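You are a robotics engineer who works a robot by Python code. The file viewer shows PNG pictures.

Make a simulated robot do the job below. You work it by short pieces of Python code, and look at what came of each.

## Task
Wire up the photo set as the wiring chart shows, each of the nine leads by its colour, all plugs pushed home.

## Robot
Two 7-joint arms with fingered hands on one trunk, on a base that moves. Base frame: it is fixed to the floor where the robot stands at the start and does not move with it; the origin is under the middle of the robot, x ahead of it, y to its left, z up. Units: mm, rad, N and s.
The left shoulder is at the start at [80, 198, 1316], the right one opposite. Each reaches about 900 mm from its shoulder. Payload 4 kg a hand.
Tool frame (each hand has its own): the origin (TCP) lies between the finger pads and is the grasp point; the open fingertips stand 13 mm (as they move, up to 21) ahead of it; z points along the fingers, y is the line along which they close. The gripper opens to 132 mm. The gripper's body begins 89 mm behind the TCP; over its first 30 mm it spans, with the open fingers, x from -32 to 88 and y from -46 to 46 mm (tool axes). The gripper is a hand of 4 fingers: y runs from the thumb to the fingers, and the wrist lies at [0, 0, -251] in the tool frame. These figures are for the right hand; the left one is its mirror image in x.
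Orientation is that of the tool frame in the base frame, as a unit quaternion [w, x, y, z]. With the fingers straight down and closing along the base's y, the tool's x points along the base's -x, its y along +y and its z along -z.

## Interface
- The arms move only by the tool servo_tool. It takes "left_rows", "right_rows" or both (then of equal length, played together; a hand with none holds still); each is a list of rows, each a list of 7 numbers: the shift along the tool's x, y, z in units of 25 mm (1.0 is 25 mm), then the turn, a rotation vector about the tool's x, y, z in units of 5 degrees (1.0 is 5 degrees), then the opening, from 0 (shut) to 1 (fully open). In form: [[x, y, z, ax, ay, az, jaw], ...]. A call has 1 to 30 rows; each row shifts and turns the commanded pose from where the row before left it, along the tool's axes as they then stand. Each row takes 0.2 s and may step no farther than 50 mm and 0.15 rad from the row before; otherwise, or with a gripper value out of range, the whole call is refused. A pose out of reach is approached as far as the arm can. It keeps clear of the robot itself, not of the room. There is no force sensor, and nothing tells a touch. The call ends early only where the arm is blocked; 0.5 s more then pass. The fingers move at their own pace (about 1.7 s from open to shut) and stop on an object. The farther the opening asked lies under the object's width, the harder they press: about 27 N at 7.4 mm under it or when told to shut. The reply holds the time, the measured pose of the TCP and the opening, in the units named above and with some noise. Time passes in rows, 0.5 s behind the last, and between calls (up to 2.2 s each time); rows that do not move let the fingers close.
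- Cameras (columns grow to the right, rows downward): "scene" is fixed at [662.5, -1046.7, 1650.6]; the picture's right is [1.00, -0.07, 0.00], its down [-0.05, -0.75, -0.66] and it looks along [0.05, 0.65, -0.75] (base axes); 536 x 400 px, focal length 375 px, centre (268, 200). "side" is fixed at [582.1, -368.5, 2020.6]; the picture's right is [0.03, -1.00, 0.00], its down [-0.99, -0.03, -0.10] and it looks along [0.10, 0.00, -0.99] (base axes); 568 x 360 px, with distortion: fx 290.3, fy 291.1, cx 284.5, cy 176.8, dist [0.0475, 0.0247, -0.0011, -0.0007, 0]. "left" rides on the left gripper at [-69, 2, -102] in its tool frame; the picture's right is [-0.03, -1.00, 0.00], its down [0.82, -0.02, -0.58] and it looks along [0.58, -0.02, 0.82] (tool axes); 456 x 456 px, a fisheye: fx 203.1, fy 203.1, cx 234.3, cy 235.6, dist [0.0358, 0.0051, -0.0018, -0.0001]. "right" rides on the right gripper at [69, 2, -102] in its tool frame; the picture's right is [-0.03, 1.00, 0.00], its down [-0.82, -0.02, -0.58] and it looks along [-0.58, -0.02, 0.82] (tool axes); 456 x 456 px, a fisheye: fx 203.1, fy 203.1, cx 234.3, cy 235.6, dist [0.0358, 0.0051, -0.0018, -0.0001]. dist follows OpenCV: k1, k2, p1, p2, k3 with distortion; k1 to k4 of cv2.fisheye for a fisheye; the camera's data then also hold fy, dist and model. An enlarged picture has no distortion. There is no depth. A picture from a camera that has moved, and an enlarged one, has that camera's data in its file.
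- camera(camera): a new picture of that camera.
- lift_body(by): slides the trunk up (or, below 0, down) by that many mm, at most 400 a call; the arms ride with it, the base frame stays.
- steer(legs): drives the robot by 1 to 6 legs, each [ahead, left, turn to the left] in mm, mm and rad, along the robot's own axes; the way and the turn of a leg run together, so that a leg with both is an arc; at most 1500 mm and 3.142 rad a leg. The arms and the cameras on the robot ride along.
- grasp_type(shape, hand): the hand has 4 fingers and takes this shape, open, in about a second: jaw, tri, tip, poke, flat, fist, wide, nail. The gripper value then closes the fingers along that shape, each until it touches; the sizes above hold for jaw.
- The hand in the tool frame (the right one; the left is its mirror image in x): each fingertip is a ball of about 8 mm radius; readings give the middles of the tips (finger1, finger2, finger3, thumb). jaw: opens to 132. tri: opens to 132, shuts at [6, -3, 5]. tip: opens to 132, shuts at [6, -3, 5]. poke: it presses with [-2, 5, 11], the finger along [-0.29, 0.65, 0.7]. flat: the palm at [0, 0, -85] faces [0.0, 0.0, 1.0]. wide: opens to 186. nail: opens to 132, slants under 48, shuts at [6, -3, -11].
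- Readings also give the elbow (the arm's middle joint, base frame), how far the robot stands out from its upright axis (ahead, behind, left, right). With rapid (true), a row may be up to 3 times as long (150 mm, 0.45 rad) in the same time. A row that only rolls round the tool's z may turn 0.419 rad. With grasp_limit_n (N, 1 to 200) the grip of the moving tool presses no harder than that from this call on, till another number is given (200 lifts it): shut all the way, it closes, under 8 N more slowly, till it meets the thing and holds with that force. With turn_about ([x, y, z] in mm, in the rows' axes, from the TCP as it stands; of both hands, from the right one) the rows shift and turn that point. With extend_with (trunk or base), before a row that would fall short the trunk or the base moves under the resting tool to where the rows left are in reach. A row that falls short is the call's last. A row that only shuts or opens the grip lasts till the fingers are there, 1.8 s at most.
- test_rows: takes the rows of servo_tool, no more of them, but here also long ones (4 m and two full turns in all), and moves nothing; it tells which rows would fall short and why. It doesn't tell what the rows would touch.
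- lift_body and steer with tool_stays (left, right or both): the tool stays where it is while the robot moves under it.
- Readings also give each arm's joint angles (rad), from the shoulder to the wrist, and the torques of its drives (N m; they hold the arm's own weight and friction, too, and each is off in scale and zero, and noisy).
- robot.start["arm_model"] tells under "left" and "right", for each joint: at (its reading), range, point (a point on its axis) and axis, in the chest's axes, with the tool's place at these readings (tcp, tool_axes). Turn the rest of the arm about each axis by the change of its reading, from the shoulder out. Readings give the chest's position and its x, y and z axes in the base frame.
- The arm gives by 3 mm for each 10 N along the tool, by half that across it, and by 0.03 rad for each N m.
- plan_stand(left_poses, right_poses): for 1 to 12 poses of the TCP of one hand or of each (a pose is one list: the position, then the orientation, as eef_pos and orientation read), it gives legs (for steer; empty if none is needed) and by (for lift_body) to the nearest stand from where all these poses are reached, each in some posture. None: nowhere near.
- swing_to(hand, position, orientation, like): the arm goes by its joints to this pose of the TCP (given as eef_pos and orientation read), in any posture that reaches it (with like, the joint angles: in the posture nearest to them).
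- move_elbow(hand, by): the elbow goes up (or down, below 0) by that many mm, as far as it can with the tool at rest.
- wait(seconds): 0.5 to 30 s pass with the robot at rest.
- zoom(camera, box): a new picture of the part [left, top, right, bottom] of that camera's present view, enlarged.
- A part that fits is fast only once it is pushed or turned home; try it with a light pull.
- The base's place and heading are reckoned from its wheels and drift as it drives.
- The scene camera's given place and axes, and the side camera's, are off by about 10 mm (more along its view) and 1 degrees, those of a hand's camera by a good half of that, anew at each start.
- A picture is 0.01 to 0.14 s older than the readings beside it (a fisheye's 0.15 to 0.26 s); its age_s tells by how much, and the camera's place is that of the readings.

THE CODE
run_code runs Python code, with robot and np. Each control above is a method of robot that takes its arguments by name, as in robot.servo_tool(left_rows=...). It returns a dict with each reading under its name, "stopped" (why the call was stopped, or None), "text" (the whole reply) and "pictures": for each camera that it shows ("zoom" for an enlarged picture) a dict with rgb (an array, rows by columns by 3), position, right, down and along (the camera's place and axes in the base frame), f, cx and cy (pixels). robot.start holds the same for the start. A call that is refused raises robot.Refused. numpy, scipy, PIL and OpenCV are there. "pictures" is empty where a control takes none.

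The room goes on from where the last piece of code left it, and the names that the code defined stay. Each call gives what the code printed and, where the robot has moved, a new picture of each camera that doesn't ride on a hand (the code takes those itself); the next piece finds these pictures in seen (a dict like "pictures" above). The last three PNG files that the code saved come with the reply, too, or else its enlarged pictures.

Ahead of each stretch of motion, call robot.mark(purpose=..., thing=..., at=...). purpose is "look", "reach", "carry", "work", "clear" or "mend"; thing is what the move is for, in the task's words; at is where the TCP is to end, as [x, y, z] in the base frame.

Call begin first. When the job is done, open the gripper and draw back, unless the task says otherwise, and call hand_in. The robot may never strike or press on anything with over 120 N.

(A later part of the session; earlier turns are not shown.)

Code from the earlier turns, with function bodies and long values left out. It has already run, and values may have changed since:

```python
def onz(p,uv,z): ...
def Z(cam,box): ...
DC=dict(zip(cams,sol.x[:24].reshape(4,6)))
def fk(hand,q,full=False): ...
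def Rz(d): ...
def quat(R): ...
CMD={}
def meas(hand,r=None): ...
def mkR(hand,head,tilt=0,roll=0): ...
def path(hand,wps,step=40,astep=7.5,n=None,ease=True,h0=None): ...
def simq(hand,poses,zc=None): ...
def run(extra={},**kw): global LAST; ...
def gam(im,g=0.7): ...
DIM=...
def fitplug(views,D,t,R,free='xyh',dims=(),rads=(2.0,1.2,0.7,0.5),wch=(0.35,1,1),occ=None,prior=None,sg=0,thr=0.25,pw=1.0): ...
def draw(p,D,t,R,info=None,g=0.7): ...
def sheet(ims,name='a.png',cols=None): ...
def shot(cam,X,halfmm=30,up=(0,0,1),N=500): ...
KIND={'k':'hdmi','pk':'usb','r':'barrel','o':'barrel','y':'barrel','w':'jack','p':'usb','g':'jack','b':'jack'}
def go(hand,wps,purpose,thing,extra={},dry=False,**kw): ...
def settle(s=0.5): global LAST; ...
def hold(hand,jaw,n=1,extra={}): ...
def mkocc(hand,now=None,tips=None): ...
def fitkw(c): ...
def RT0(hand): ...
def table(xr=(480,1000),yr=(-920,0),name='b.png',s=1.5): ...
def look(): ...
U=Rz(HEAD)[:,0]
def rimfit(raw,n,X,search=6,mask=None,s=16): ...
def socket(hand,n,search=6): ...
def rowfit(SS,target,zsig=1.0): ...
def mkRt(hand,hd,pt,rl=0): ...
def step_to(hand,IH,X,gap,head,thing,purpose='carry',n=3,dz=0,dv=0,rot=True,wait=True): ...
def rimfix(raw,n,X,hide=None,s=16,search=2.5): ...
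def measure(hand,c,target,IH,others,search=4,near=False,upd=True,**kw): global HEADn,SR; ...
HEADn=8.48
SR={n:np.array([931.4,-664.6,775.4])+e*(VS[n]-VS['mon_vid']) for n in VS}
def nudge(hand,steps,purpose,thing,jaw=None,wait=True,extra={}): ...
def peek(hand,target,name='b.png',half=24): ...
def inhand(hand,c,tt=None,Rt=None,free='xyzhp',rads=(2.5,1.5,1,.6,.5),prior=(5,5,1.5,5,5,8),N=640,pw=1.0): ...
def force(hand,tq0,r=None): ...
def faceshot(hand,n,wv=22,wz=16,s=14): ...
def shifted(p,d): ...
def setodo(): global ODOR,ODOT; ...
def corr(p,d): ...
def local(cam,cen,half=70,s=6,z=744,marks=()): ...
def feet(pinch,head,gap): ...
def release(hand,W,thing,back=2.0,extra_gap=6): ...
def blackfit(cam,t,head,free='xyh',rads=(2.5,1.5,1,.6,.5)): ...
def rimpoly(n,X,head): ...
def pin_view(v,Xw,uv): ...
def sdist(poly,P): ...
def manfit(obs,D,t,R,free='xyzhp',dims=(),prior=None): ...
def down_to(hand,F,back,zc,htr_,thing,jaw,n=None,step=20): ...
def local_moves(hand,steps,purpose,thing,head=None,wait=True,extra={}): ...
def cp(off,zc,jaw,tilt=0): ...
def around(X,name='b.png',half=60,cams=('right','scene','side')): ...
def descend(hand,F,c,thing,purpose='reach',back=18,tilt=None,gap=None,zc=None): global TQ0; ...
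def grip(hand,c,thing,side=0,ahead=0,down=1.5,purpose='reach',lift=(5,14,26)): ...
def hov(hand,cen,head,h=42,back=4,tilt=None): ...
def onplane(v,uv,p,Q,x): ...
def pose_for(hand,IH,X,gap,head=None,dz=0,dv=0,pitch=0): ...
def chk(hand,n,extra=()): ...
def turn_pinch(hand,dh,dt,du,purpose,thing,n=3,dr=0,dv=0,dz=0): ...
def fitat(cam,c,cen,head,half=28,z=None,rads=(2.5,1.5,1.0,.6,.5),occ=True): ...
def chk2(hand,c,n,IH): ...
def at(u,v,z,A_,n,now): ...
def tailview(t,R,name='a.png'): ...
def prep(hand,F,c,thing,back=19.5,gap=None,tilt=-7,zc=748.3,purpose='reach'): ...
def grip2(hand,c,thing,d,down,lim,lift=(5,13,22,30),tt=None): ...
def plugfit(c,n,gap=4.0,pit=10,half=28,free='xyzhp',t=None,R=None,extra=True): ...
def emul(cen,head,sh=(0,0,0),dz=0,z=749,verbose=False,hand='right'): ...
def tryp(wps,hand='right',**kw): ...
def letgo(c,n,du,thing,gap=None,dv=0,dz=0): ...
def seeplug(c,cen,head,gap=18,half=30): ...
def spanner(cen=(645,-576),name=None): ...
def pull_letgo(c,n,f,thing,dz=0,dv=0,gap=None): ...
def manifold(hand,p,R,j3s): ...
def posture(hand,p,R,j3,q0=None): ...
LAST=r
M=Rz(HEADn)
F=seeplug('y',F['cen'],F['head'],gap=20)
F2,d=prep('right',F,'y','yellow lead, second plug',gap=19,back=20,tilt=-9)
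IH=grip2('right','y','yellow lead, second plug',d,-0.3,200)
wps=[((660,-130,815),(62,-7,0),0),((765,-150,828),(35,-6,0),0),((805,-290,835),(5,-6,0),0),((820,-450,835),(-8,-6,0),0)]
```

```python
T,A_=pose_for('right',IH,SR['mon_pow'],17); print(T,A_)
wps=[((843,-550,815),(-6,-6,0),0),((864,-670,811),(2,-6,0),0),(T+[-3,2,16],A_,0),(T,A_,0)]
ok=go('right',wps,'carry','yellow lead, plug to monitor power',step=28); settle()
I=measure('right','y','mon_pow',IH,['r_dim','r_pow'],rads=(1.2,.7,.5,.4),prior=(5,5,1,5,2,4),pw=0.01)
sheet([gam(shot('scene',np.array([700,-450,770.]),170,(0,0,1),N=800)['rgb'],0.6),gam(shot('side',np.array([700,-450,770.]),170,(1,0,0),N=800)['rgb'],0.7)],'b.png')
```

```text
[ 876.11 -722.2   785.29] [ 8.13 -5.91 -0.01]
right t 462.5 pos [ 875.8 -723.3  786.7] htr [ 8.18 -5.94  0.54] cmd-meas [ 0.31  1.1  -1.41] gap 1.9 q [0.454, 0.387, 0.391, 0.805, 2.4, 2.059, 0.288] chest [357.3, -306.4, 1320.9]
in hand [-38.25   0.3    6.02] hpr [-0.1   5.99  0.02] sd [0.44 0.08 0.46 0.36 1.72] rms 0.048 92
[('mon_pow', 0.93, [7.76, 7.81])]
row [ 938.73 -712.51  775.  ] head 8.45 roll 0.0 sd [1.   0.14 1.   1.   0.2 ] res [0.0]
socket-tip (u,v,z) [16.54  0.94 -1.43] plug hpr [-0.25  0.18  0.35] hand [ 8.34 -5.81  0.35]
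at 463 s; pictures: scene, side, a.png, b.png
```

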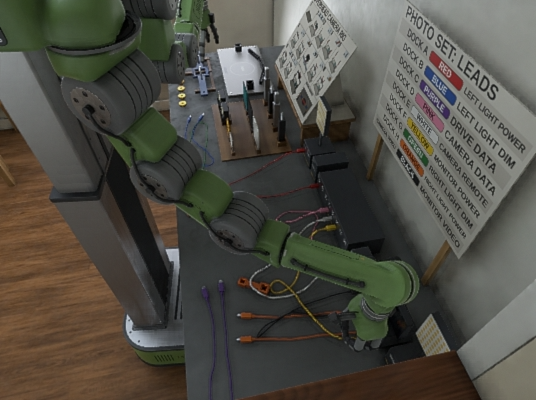

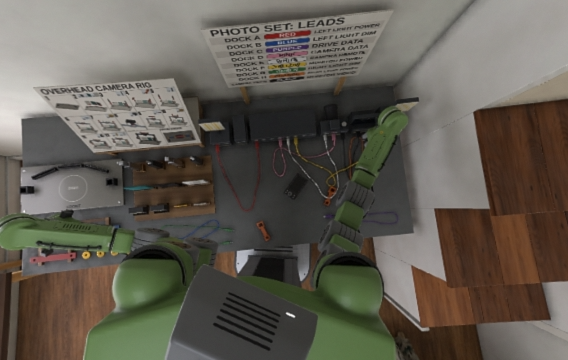

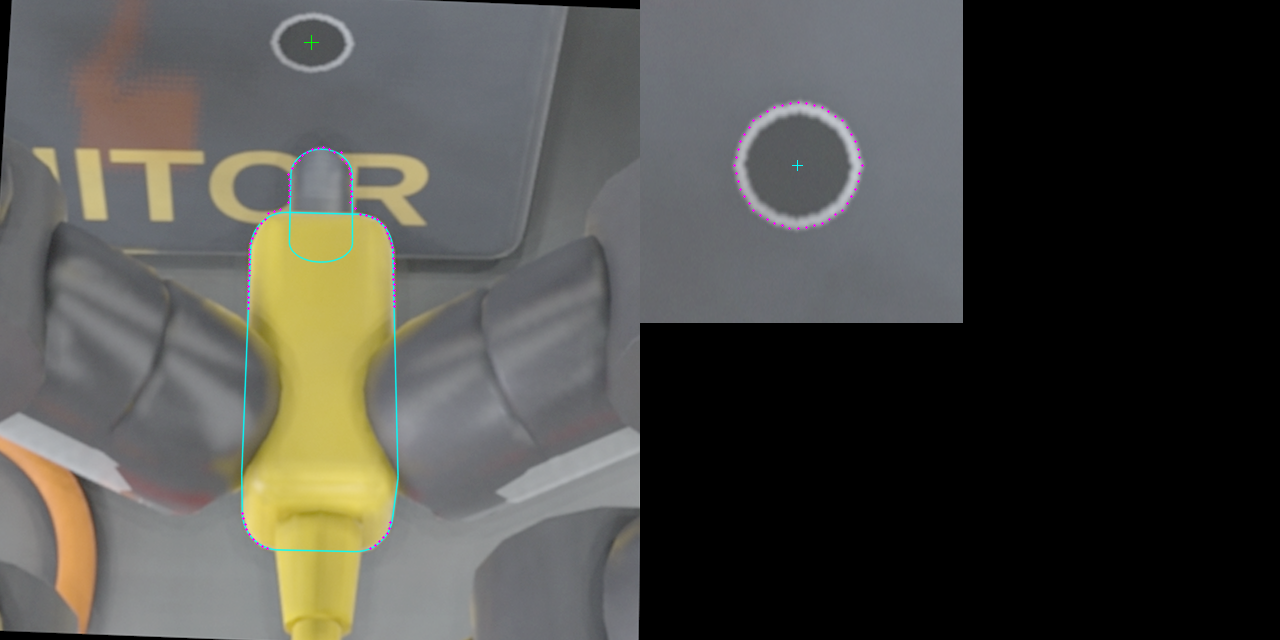

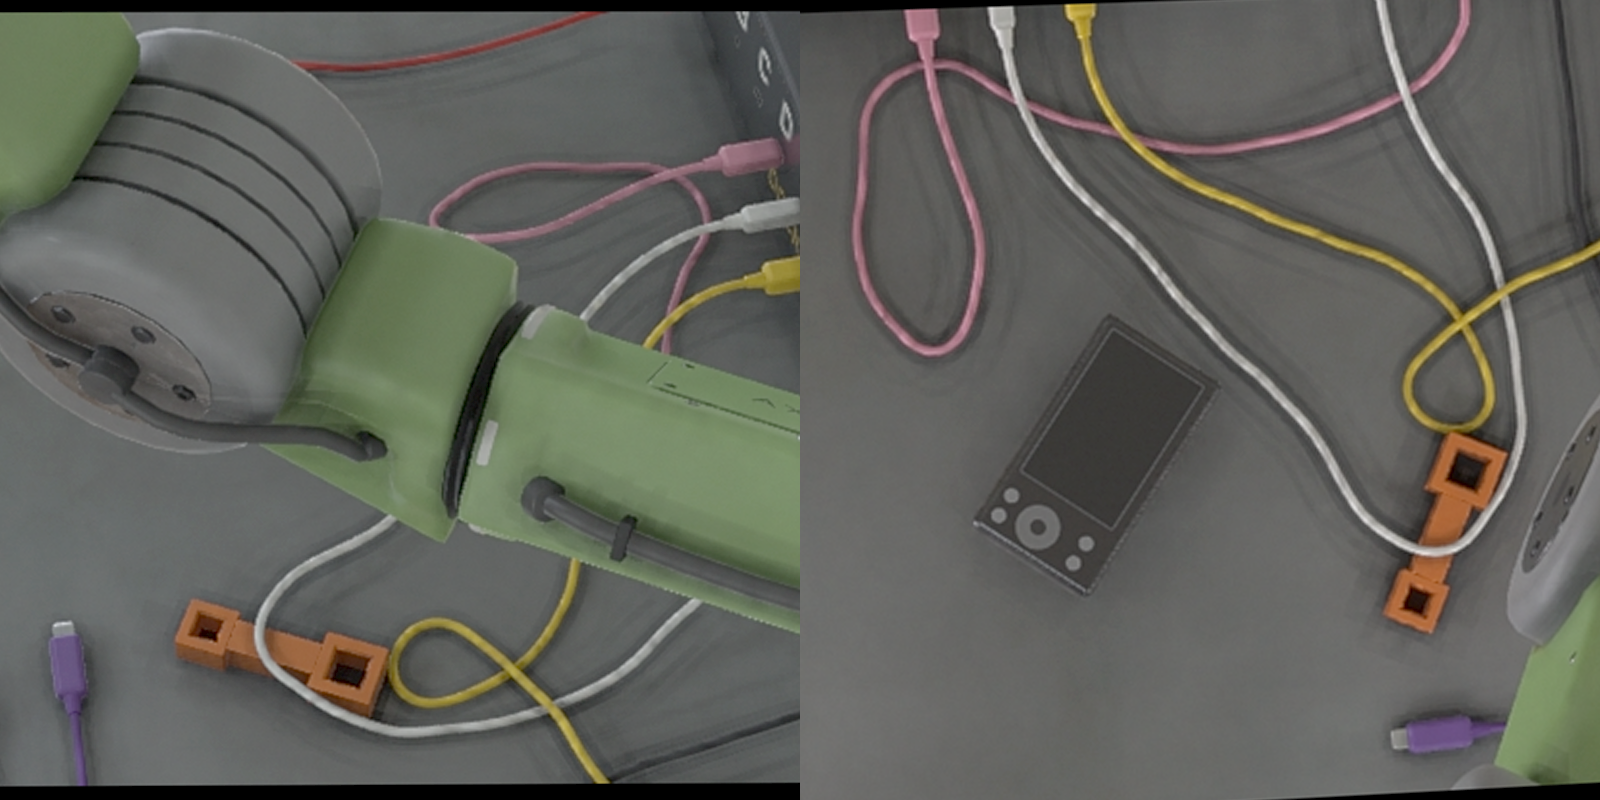

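```python
_=spanner()
step_to('right',I,SR['mon_pow'],3,HEADn,'yellow lead, plug to monitor power')
I=measure('right','y','mon_pow',I,[],near=True,rads=(1.2,.7,.5,.4),prior=(5,5,1,5,2,4),pw=0.01)
```

```text
spanner [ 645.99 -560.19] -20.78429712967119 31229
moved by [13.3   2.79 -1.29] to htr [ 8.34 -6.09 -0.36]
in hand [-38.28   0.29   6.01] hpr [-0.15  6.24  0.02] sd [0.43 0.08 0.45 0.36 1.71] rms 0.037 91
[('mon_pow', 1, [7.77, 7.84])]
row [ 937.54 -711.61  775.  ] head 8.45 roll 0.0 sd [0.9  0.11 1.   1.   0.2 ] res [0.0]
socket-tip (u,v,z) [ 2.9  -0.81  1.88] plug hpr [-0.34  0.11 -0.07] hand [ 8.25 -6.12 -0.08]
at 465 s; pictures: scene, side, a.png
```

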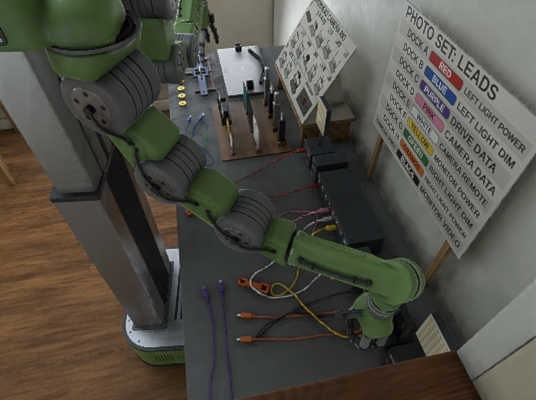

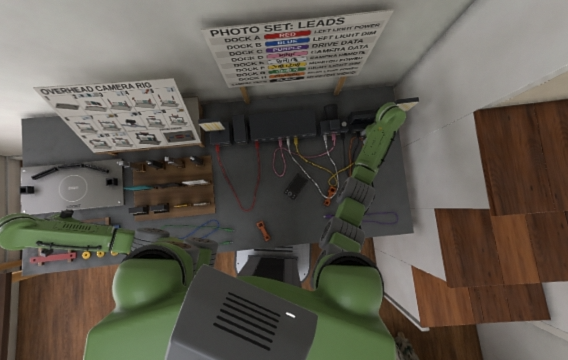

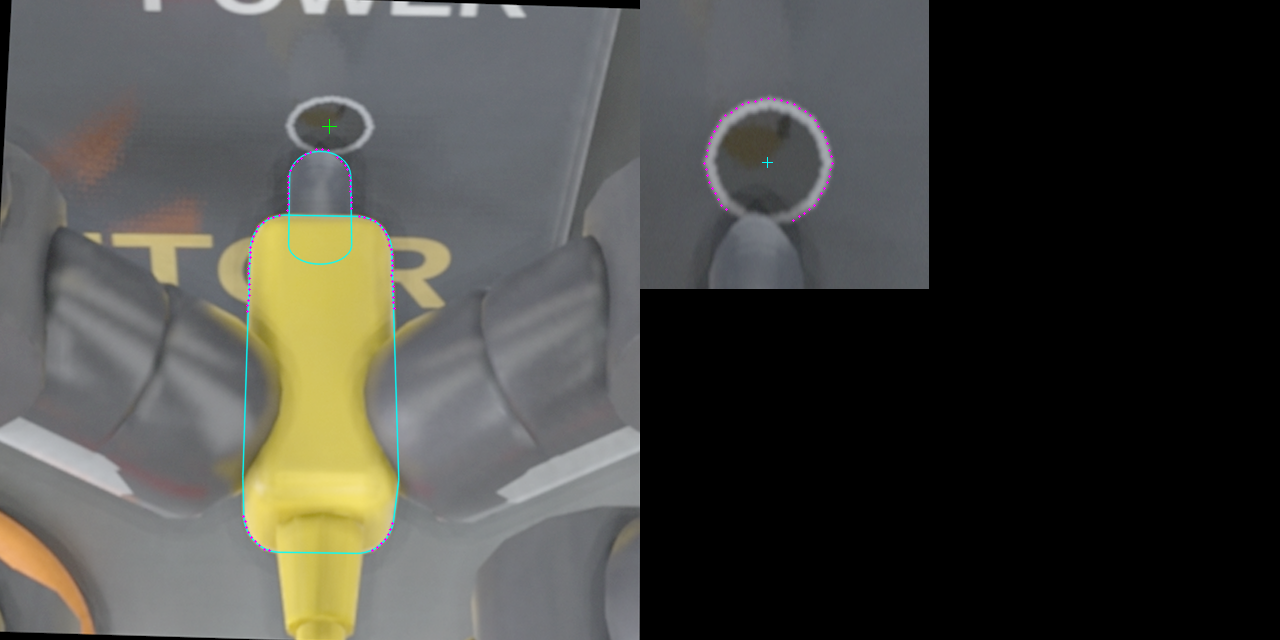

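```python
nudge('right',[(1.2,-0.9,1.4)],'carry','yellow lead, plug to monitor power')
I=measure('right','y','mon_pow',I,[],near=True,rads=(1.2,.7,.5,.4),prior=(5,5,1,5,2,4),pw=0.01)
```

```text
right t 466.5 pos [ 891.9 -719.8  785.8] htr [ 8.15 -5.98 -0.03] cmd-meas [-1.17 -0.33 -0.4 ] gap 1.9 q [0.431, 0.457, 0.339, 0.756, 2.419, 2.011, 0.34] chest [357.2, -306.4, 1320.9]
torq [-0.52, 16.89, 11.83, 4.25, 0.01, 0.31, -0.14] tips [[18.1, 6.3, 3.7], [-18.7, 11.1, 4.7], [-18.3, -9.7, 4.3], [17.7, -4.5, 2.7]]
in hand [-38.24   0.36   5.87] hpr [-0.05  6.54  0.01] sd [0.42 0.08 0.44 0.35 1.73] rms 0.035 92
[('mon_pow', 1, [7.66, 7.78])]
row [ 938.72 -712.78  775.  ] head 8.45 roll 0.0 sd [0.88 0.11 1.   1.   0.2 ] res [0.0]
socket-tip (u,v,z) [ 1.87 -0.41 -0.64] plug hpr [-0.21  0.6  -0.21] hand [ 8.26 -5.95 -0.22]
at 467 s; pictures: scene, side, a.png
```

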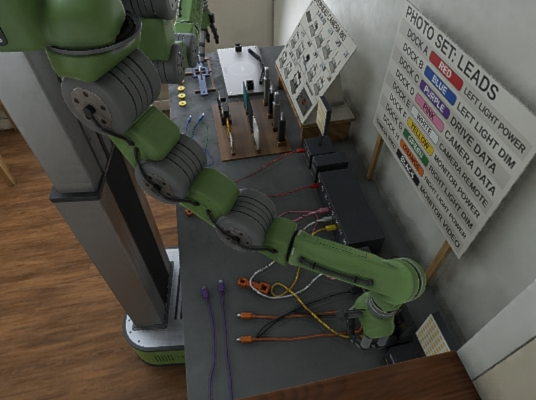

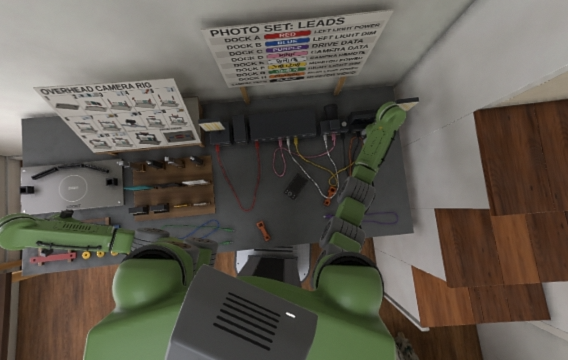

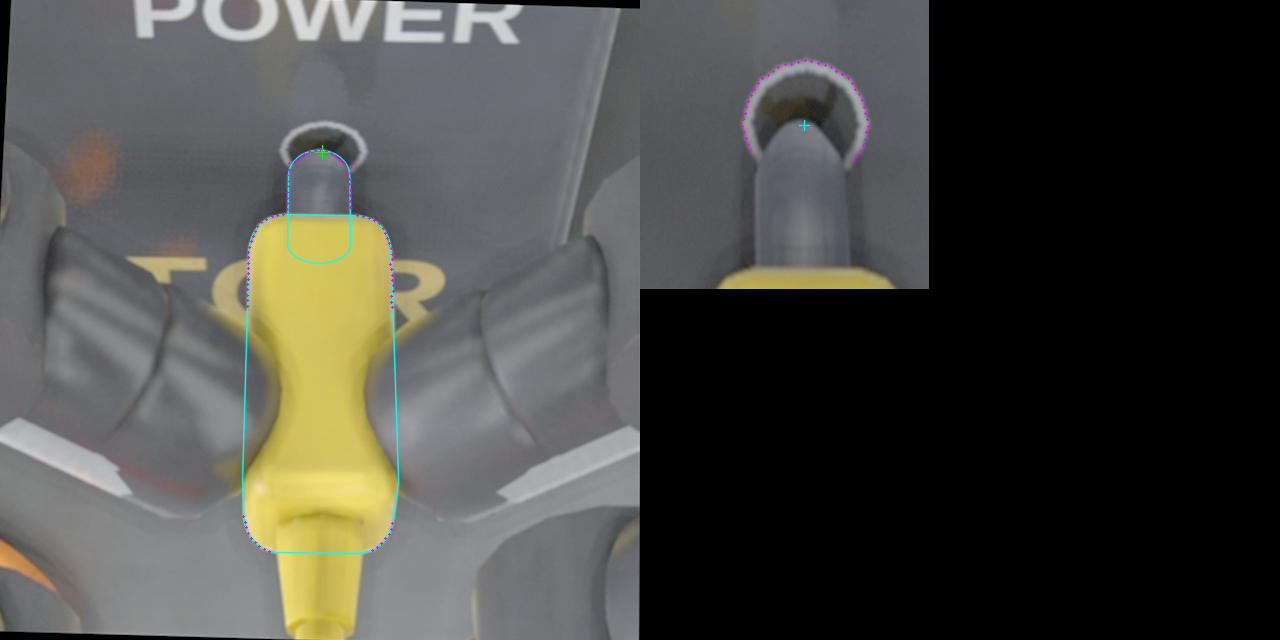

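```python
TQ0=np.array(LAST['right_joint torques'])
nudge('right',[(1,-0.3,0),(3,-0.3,0),(5,-0.3,0),(6.5,-0.3,0)],'work','yellow lead, plug into monitor power')
I2=chk2('right','y','mon_pow',I)
```

```text
right t 468.3 pos [ 894.6 -718.8  785.4] htr [ 8.15 -6.09 -0.03] cmd-meas [ 2.6  -0.67  0.  ] gap 1.9 q [0.426, 0.485, 0.321, 0.735, 2.426, 1.997, 0.354] chest [357.0, -306.6, 1318.8]
torq [-2.33, 17.23, 12.27, 5.51, 0.56, 0.22, -0.13] tips [[18.1, 6.3, 3.7], [-18.7, 11.1, 4.7], [-18.3, -9.7, 4.3], [17.7, -4.5, 2.7]]
force [ 3.49  0.83 -0.21]
in hand [-38.06  -0.07   5.91] hpr [-0.81  6.84  0.1 ] sd [0.6  0.08 0.52 0.33 2.76] rms 0.038 91
socket-body [ 5.86 -1.36  0.  ] plug hpr [-1.09  0.83 -0.08]
at 468 s; pictures: scene, side, a.png
```

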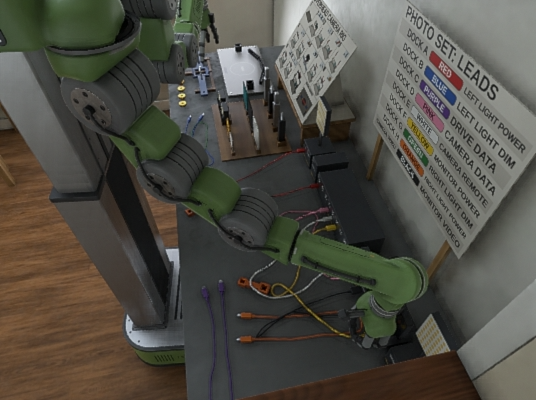

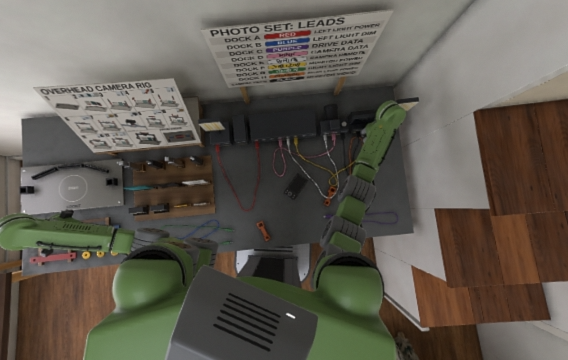

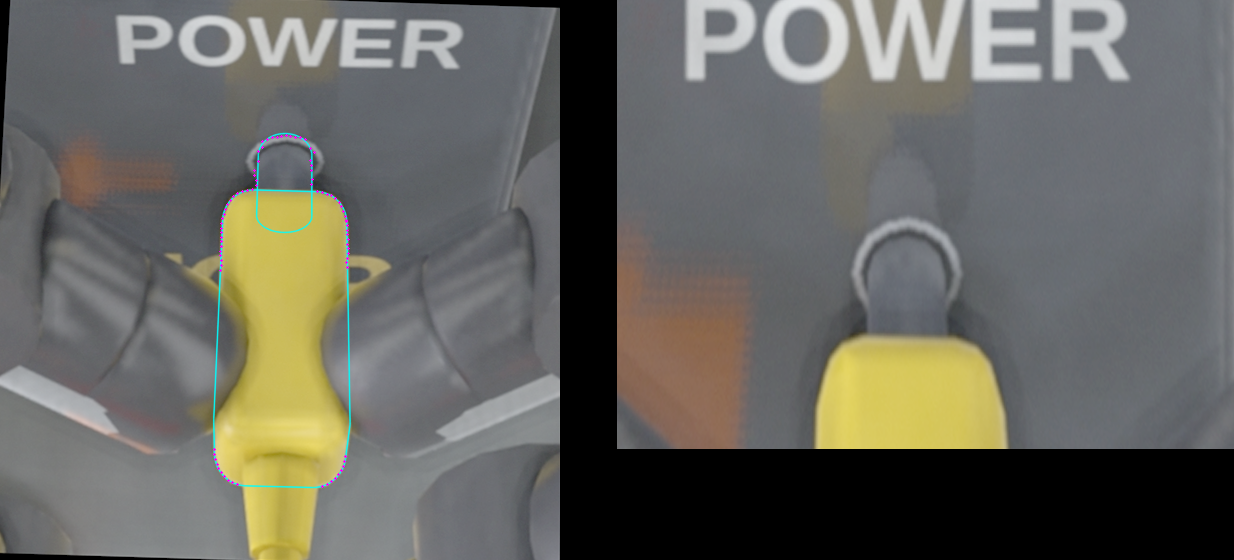

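```python
nudge('right',[(3,0,0.2),(6.5,0,0.4),(10,0,0.6),(13,0,0.8),(15.3,0,1.0)],'work','yellow lead, plug home in monitor power')
I2=chk2('right','y','mon_pow',I2)
```

```text
right t 470.1 pos [ 904.3 -718.3  786.6] htr [ 8.28 -6.43  0.12] cmd-meas [ 8.04  1.08 -0.2 ] gap 1.9 q [0.415, 0.564, 0.267, 0.674, 2.445, 1.958, 0.384] chest [352.2, -307.3, 1319.5]
torq [-6.32, 23.75, 17.1, 8.41, 2.65, -1.37, -0.12] tips [[18.1, 6.3, 3.7], [-18.7, 11.1, 4.7], [-18.3, -9.7, 4.3], [17.7, -4.5, 2.7]]
force [19.93 -0.04 -3.93]
in hand [-36.66   0.31   6.4 ] hpr [0.04 4.42 0.01] sd [0.61 0.09 0.52 0.3  2.48] rms 0.05 64
socket-body [-1.25 -0.67 -0.32] plug hpr [-0.02 -2.05 -0.01]
at 470 s; pictures: scene, side, a.png
```

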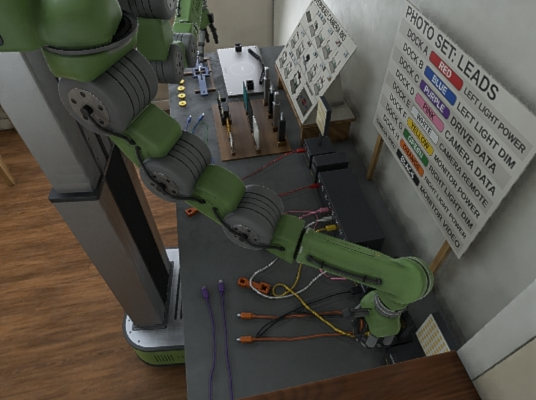

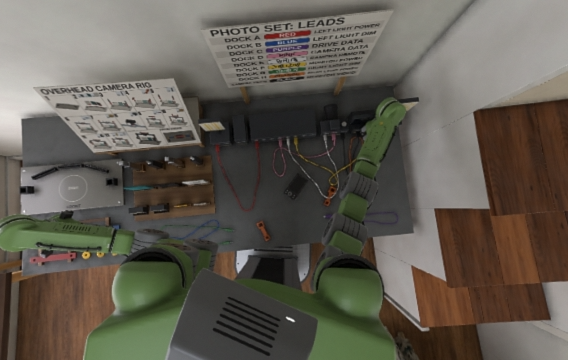

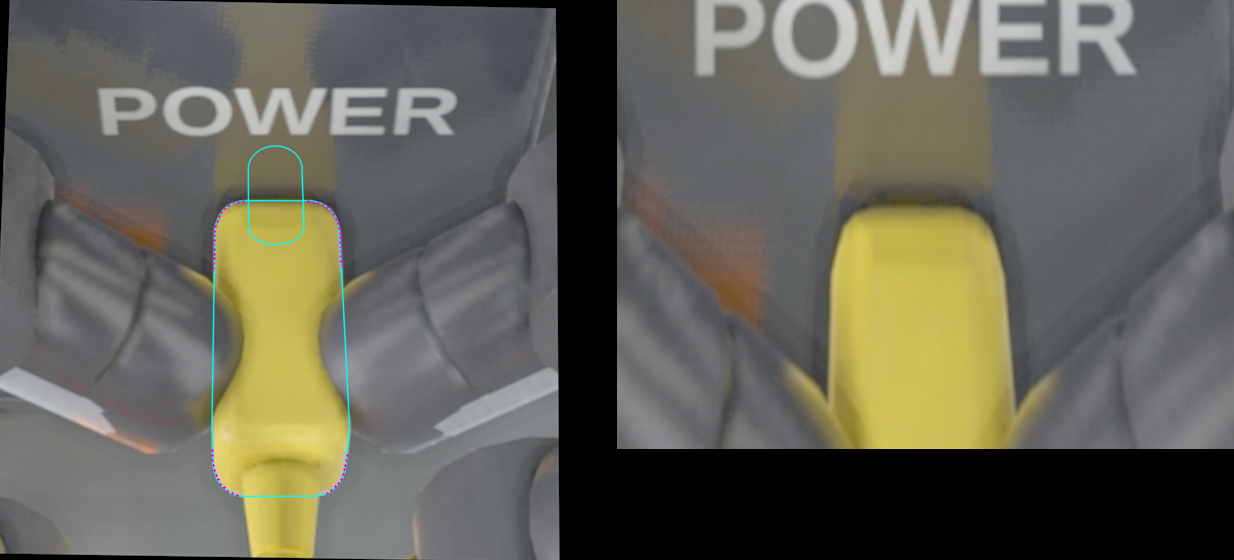

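```python
pull_letgo('y','mon_pow',20,'yellow lead, plug in monitor power',dz=-0.6)
table()
```

```text
right t 471.6 pos [ 901.6 -719.3  786.4] htr [ 8.61 -5.86 -0.02] cmd-meas [-1.65  0.24 -0.6 ] gap 1.9 q [0.422, 0.506, 0.309, 0.723, 2.435, 1.984, 0.358] chest [357.2, -306.1, 1319.6]
torq [1.17, 14.66, 9.71, 3.75, -0.65, 0.6, -0.09] tips [[18.1, 6.3, 3.7], [-18.7, 11.1, 4.7], [-18.3, -9.7, 4.3], [17.7, -4.5, 2.7]]
pull [-4.43 -0.45  0.21]
right t 473.7 pos [ 903.  -718.8  784. ] htr [ 8.61 -5.98 -0.01] cmd-meas [-0.45  0.13  1.8 ] gap 16.1 q [0.422, 0.524, 0.293, 0.709, 2.44, 1.97, 0.367] chest [356.4, -305.9, 1317.9]
torq [-1.27, 15.78, 11.9, 4.13, -0.05, 0.37, -0.03] tips [[19.1, 16.0, 5.1], [-18.3, 17.5, 5.3], [-18.3, -16.6, 4.7], [17.9, -16.2, 5.7]]
force [-0.08  0.36 -0.58]
at 474 s; pictures: scene, side, a.png, b.png
```

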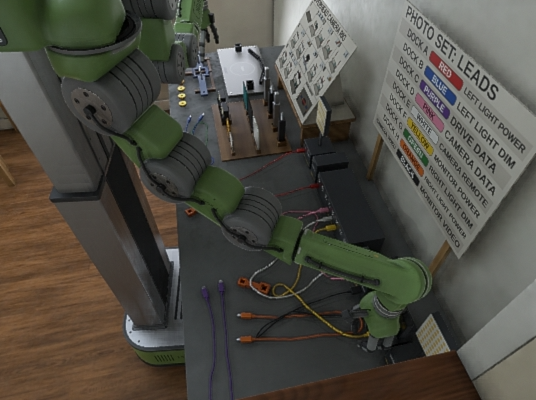

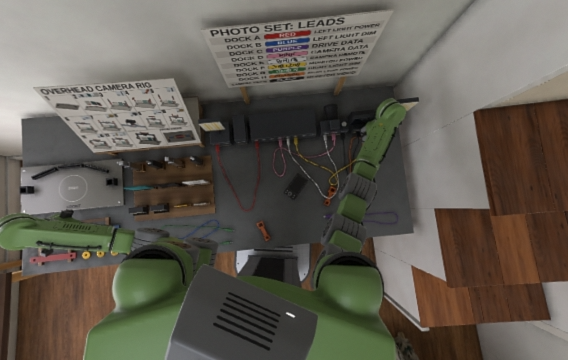

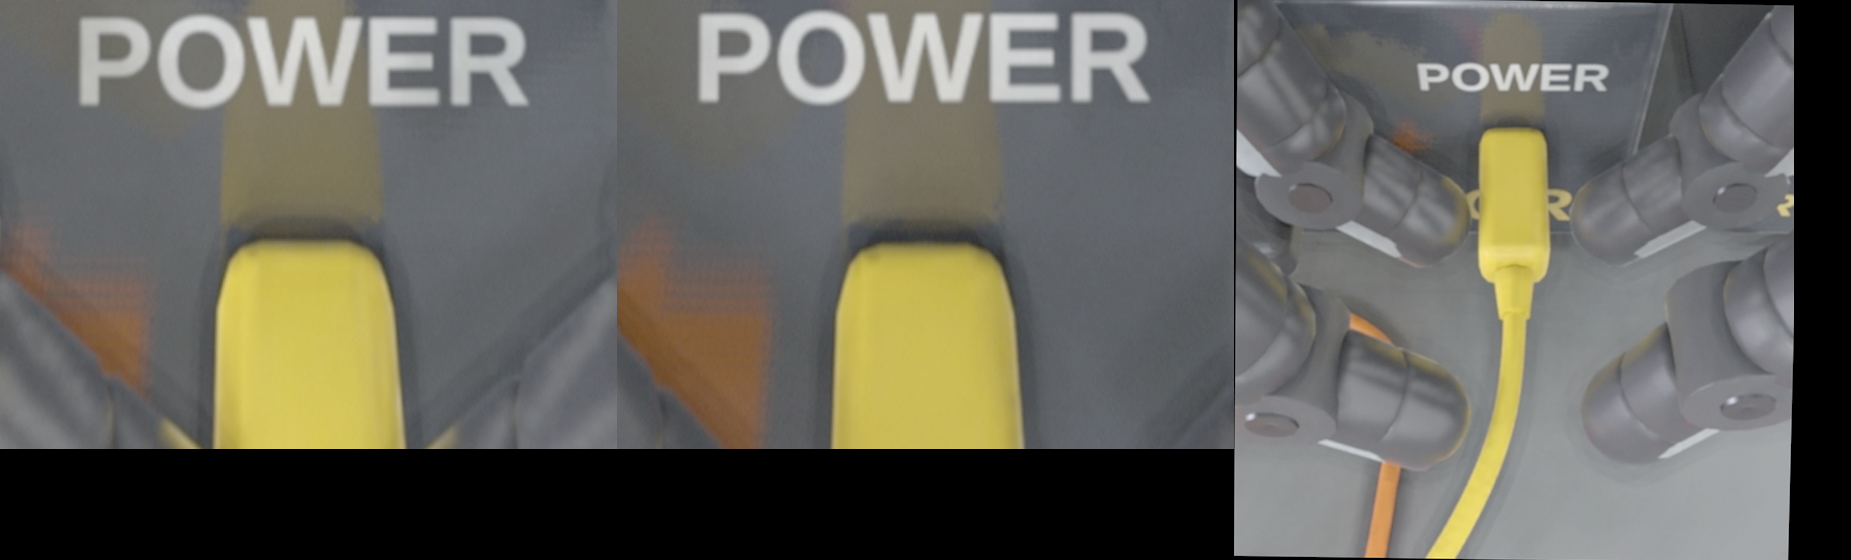

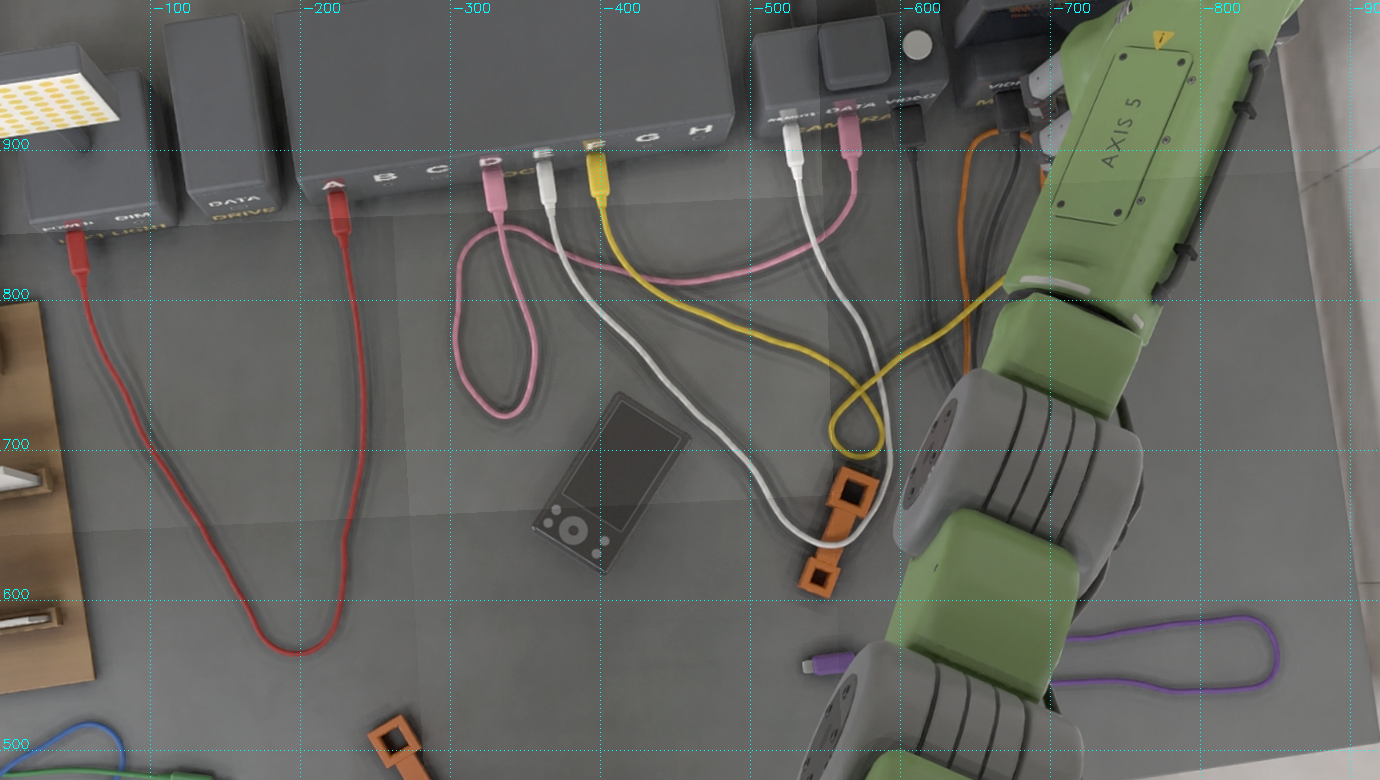

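```python
T,A_=hov('right',(624,-641),174,h=42,tilt=-7); print(T)
p,R,j=CMD['right']
wps=[(p+M@[-4,0,33],(8.4,-6,0),j),((850,-715,835),(30,-7,0),20/132),((740,-680,830),(110,-7,0),20/132),(T+[6,-2,14],A_,20/132),(T,A_,20/132)]
P=path('right',wps,h0=8); S=simq('right',P); print(S[::3].round(2)); print(S[-1].round(2))
print(fk('right',S[-1][:7],True)[2][2]+LAST['chest position'])
print(tryp(wps))
for z in (850,):
    print(robot.plan_stand(right_poses=[list(map(float,np.r_[T,quat(mkR('right',*A_))]))]))
```

```text
[ 645.14 -643.22  797.16]
[[ 0.42  0.49  0.35  0.73  2.39  2.06  0.31  0.01]
 [ 0.44  0.19  0.66  0.89  2.22  2.28 -0.19  0.  ]
 [ 0.45 -0.05  0.82  1.01  2.2   2.28 -0.59  0.  ]
 [ 0.45 -0.25  0.94  1.11  2.23  2.23 -0.96  0.  ]
 [ 0.47 -0.44  1.02  1.22  2.29  2.16 -1.32  0.  ]
 [ 0.5  -0.61  1.07  1.32  2.37  2.09 -1.69  0.  ]
 [ 0.55 -0.74  1.12  1.39  2.45  2.02 -2.09  0.  ]
 [ 0.61 -0.86  1.15  1.43  2.53  1.98 -2.5   0.  ]
 [ 0.68 -0.97  1.11  1.5   2.62  1.86 -2.72  0.25]]
[ 0.68 -0.97  1.11  1.5   2.62  1.86 -2.72  0.25]
[ 326.41 -413.47 1223.65]
ok n15
{'stopped': None, 'text': 'legs: []\nby: 0.0', 'legs': [], 'by': 0.0, 'pictures': {}}
at 474 s; pictures: scene, side
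```

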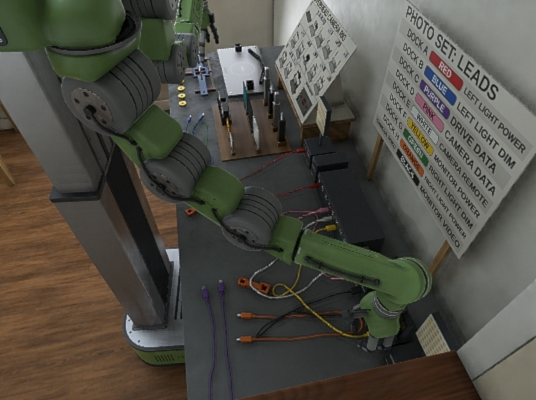

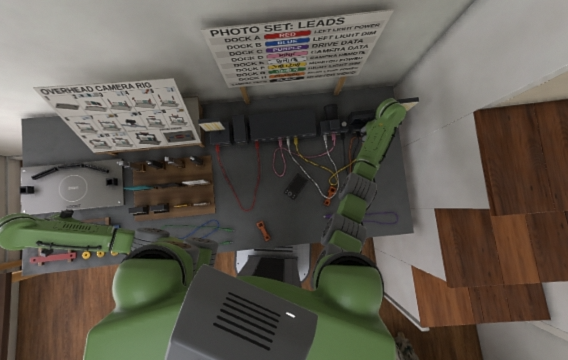

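```python
zs=Z('scene',[60,170,300,400]); zd=Z('side',[220,170,480,360])
sheet([gam(zs['rgb'],0.6),gam(zd['rgb'],0.7)],'a.png')
print(zs['rgb'].shape,zd['rgb'].shape)
ps=corr(zs,DC['scene']); pd=corr(zd,DC['side'])
print(LAST['stands out'],LAST['robot x, y, heading'])
```

```text
(400, 536, 3) (357, 568, 3)
[631.0, 275.0, 717.0, 481.0] [352.8, -307.6, 0.014]
at 474 s; pictures: a.png
```

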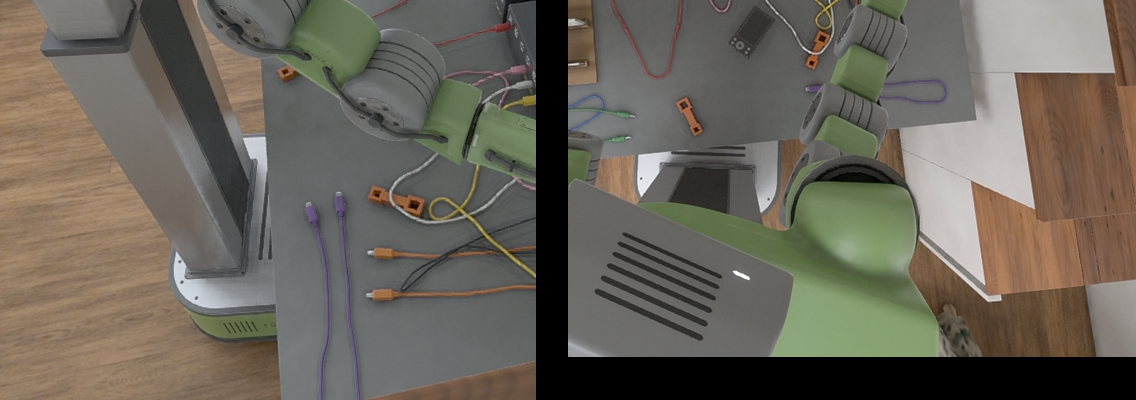

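```python
zd2=Z('side',[360,265,500,360]); zd3=Z('side',[300,190,440,285])
sheet([gam(zd2['rgb'],0.6),gam(zd3['rgb'],0.6)],'a.png')
for uv,z in [((955-568,330),60),((940-568,305),60),((1000-568,298),0),((918-568,240),0),((902-568,130),0),((780-568,180),250),((637-568,180),250),((753-568,170),250),((663-568,167),250)]:
    print(uv,z,onz(pd,uv,z).round())
for uv,z in [((190,300),250),((240,312),250),((168,260),250),((245,275),250),((188,277),250),((255,160),250),((240,343),20),((130,52),900),((48,52),900)]:
    print('scene',uv,z,onz(ps,uv,z).round())
```

```text
(387, 330) 60 [[ -229. -1149.    60.]]
(372, 305) 60 [[ -153. -1099.    60.]]
(432, 298) 0 [[ -142. -1327.    -0.]]
(350, 240) 0 [[   36. -1043.     0.]]
(334, 130) 0 [[ 410. -980.    0.]]
(212, 180) 250 [[ 262. -532.  250.]]
(69, 180) 250 [[240. -92. 250.]]
(185, 170) 250 [[ 288. -447.  250.]]
(95, 167) 250 [[ 283. -169.  250.]]
scene (190, 300) 250 [[ 185. -502.  250.]]
scene (240, 312) 250 [[ 296. -533.  250.]]
scene (168, 260) 250 [[ 120. -409.  250.]]
scene (245, 275) 250 [[ 297. -453.  250.]]
scene (188, 277) 250 [[ 172. -451.  250.]]
scene (255, 160) 250 [[ 286. -159.  250.]]
scene (240, 343) 20 [[ 245. -524.   20.]]
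scene (130, 52) 900 [[ 246. -361.  900.]]
scene (48, 52) 900 [[ 119. -354.  900.]]
at 474 s; pictures: a.png
```

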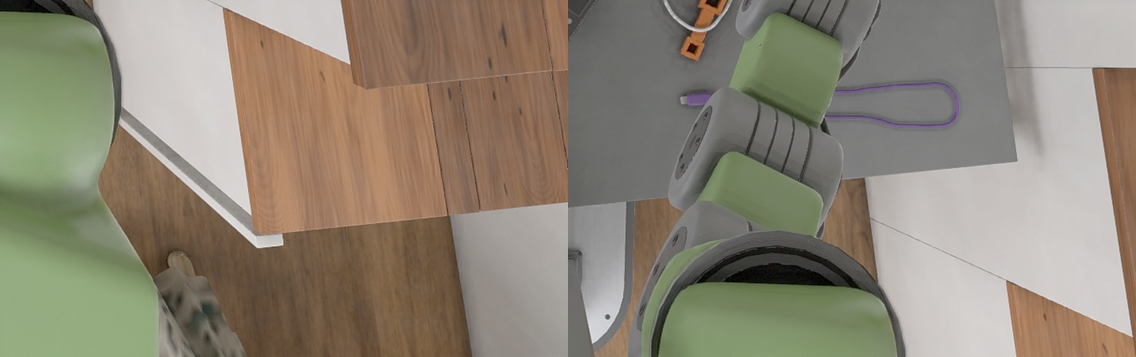

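```python
p,R,j=CMD['right']; M=Rz(HEADn)
robot.mark(purpose='clear',thing='yellow lead, plug in monitor power',at=[float(x) for x in p+M@[-22,0,50]])
run(right=[(p+M@[-1,0,14],R,j),(p+M@[-5,0,33],R,j),(p+M@[-22,0,50],R,20/132)]); settle()
S0=[socket('right',n,6) for n in ('r_dim','r_pow')]
print([(s['n'],s['X'].round(1),round(s['sc'],2),s['sz'].round(2)) for s in S0])
p0,R0_=meas('right')
robot.mark(purpose='reach',thing='orange lead, first plug',at=[float(x) for x in p0])
r=robot.steer(legs=[[-52,-180,0]],tool_stays='right'); LAST=r; print(r['stopped']); settle(); print(LAST['text'])
CMD['right'][:2]=meas('right'); CMD['left'][:2]=meas('left')
around(meas('right')[0],'a.png',half=90)
```

```text
[('r_dim', array([ 948. , -775.2,  773.2]), 0.27, array([6.16, 6.13])), ('r_pow', array([ 955. , -822.6,  772.6]), 0.32, array([8.85, 9.17]))]
None
t: 480.4
left_eef_pos: [443.9, 145.0, 958.4]
left_orientation: [0.002, 0.986, -0.166, 0.001]
left_finger_gap: 131.7
left_shape: jaw
left_fingertips: [[-18.3, 74.3, 4.9], [17.6, 73.8, 5.1], [18.3, -74.0, 4.9], [-17.0, -73.9, 5.5]]
left_joint angles: [1.415, -0.086, 1.152, 0.984, 1.878, 2.833, -1.459]
left_joint torques: [-0.31, 12.93, 13.53, 5.39, 0.05, -0.18, 0.14]
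left_elbow: [402.7, -140.9, 1101.3]
right_eef_pos: [878.6, -722.6, 835.8]
right_orientation: [-0.052, -0.075, 0.996, -0.005]
right_finger_gap: 19.4
right_shape: jaw
right_fingertips: [[18.8, 17.7, 4.7], [-17.0, 18.7, 4.7], [-17.7, -17.2, 4.8], [18.6, -17.5, 4.2]]
right_joint angles: [0.08, 0.377, 0.468, 0.869, 2.286, 2.285, 0.518]
right_joint torques: [-0.99, 15.65, 12.09, 3.88, -0.06, 0.37, -0.1]
right_elbow: [597.0, -698.0, 1079.0]
trunk travel left (down, up): [-729.0, 111.0]
robot x, y, heading: [303.2, -486.4, 0.012]
stands out: [661.0, 275.0, 717.0, 304.0]
chest position: [305.1, -485.0, 1319.6]
chest axes: [[0.9999, 0.0135, -0.0017], [-0.0135, 0.9999, -0.0011], [0.0017, 0.0011, 1.0]]
at 480 s; pictures: scene, side, a.png
```

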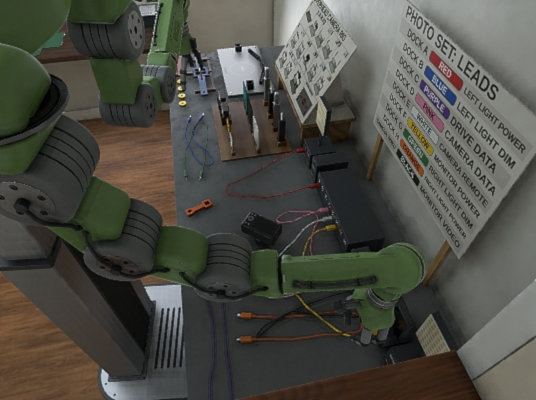

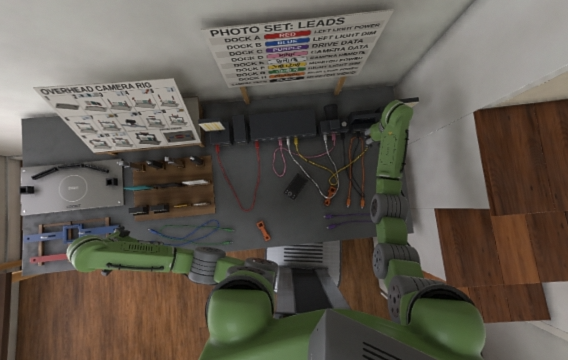

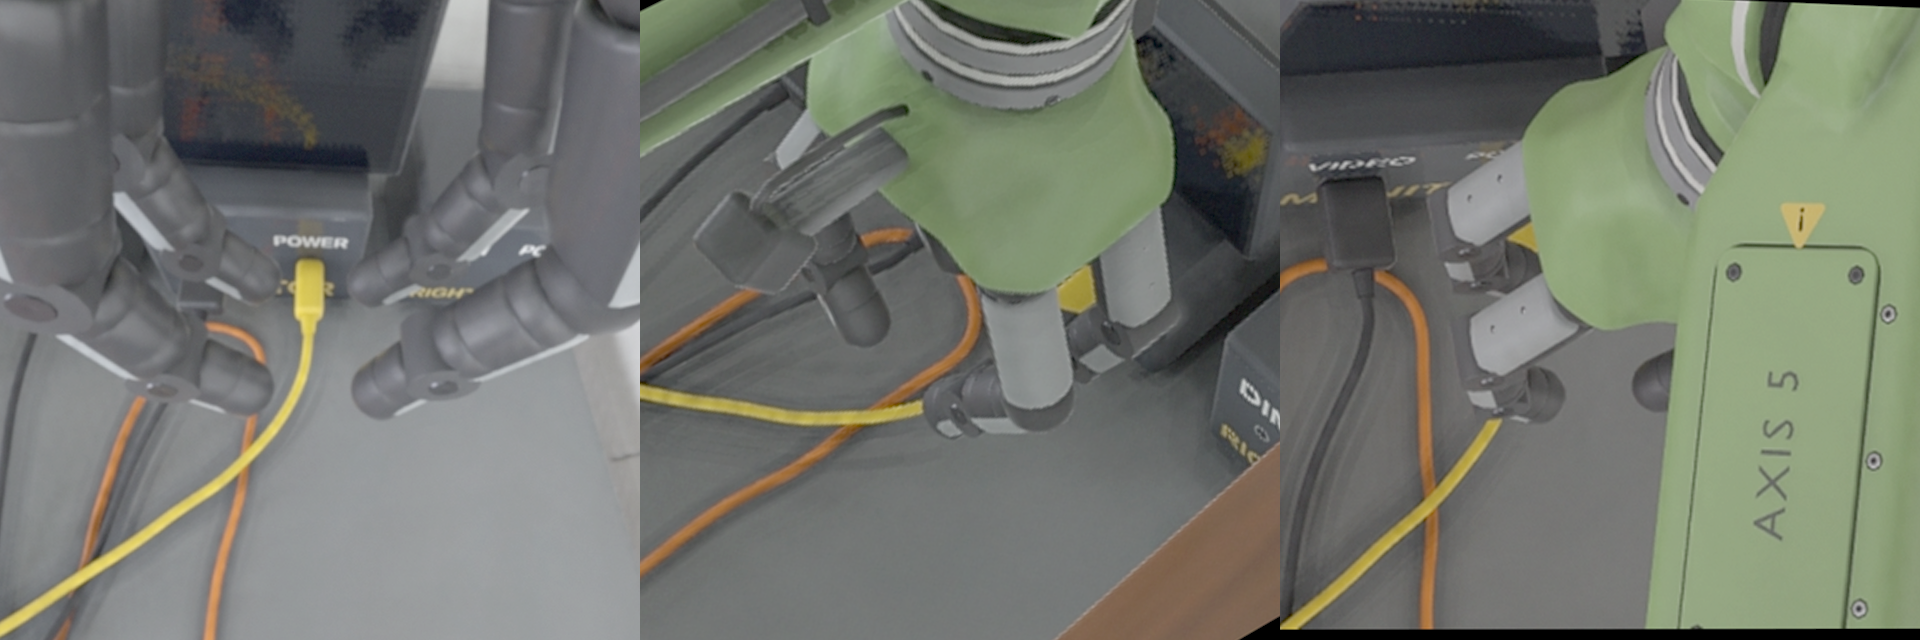

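```python
def drift(c,n,half=26):
    D=DIM[KIND[c]]; R=Rz(HEADn); t=SR[n].copy(); v=shot('right',t+R@[-14,0,0],half,U,N=560)
    t,R,_,inf=fitplug([v],D,t,R,'xy',rads=(4,2.5,1.5,1,.6,.5),occ=mkocc('right'),**fitkw(c))
    print('drift',t-SR[n],inf['rms']); sheet([draw(v,D,t,R,inf,0.6)],'a.png'); return t-SR[n]
dd=drift('y','mon_pow')
T,A_=hov('right',(624,-641),174,h=42,tilt=-7)
wps=[((810,-700,838),(55,-7,0),20/132),((720,-670,830),(125,-7,0),20/132),(T+[6,-2,14],A_,20/132),(T,A_,20/132)]
P=path('right',wps,h0=8); S=simq('right',P); print(S[::4].round(2)); print(S[-1].round(2))
print(fk('right',S[-1][:7],True)[2][2]+LAST['chest position'])
print(tryp(wps))
```

```text
drift [-0.99  1.08  0.  ] 0.05264988777124583
[[ 0.08  0.36  0.49  0.87  2.28  2.29  0.45  0.06]
 [ 0.03  0.09  0.71  0.97  2.18  2.37 -0.06  0.  ]
 [-0.02 -0.16  0.88  1.09  2.16  2.34 -0.51  0.  ]
 [-0.06 -0.39  0.99  1.21  2.2   2.26 -0.91  0.  ]
 [-0.1  -0.6   1.05  1.35  2.29  2.15 -1.3   0.  ]
 [-0.11 -0.76  1.08  1.45  2.4   2.04 -1.72  0.  ]
 [-0.16 -0.9   1.02  1.54  2.51  1.88 -1.9   0.2 ]]
[-0.16 -0.9   1.02  1.54  2.51  1.88 -1.9   0.2 ]
[ 253.54 -700.12 1215.25]
ok n14
at 480 s; pictures: scene, side, a.png
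```

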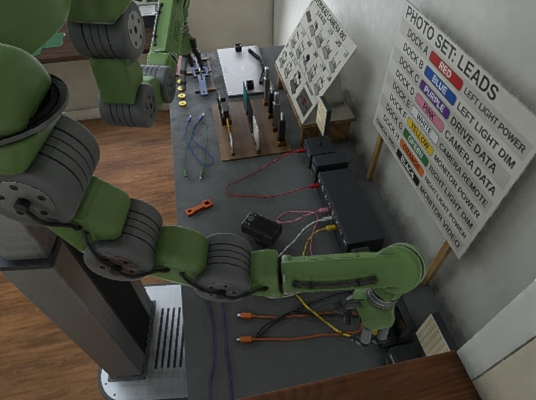

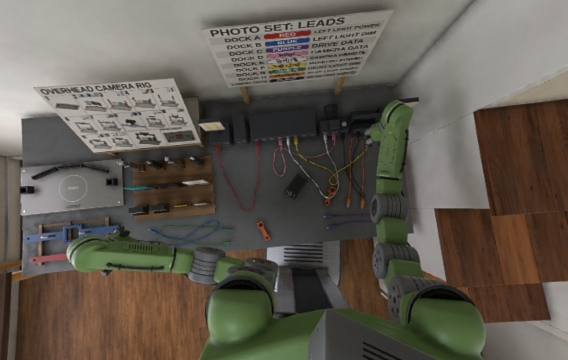

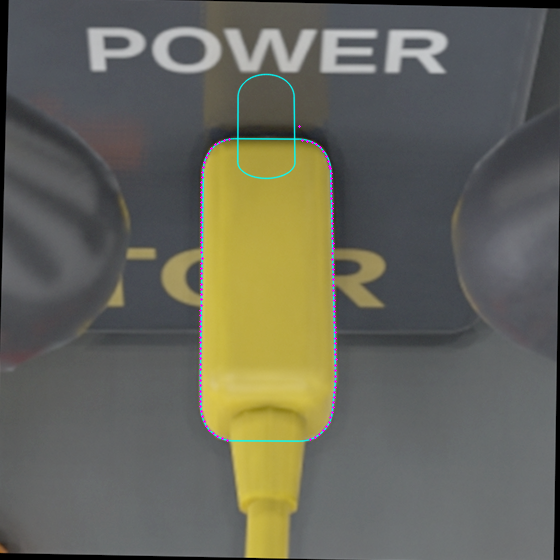

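```python
SR={k:v+dd for k,v in SR.items()}
ok=go('right',wps,'reach','orange lead, first plug',h0=8,astep=8); settle()
F=seeplug('o',(624,-641),174,gap=20)
```

```text
right t 486.2 pos [ 645.2 -642.8  797.4] htr [174.12  -7.21  -0.37] cmd-meas [-0.06 -0.42 -0.24] gap 19.4 q [-0.169, -0.883, 0.997, 1.564, 2.508, 1.888, -1.89] chest [303.7, -486.0, 1318.9]
[ 624.91 -639.95  746.  ] 174.1626055079638 0.07284218473153611
at 487 s; pictures: scene, side, a.png
```

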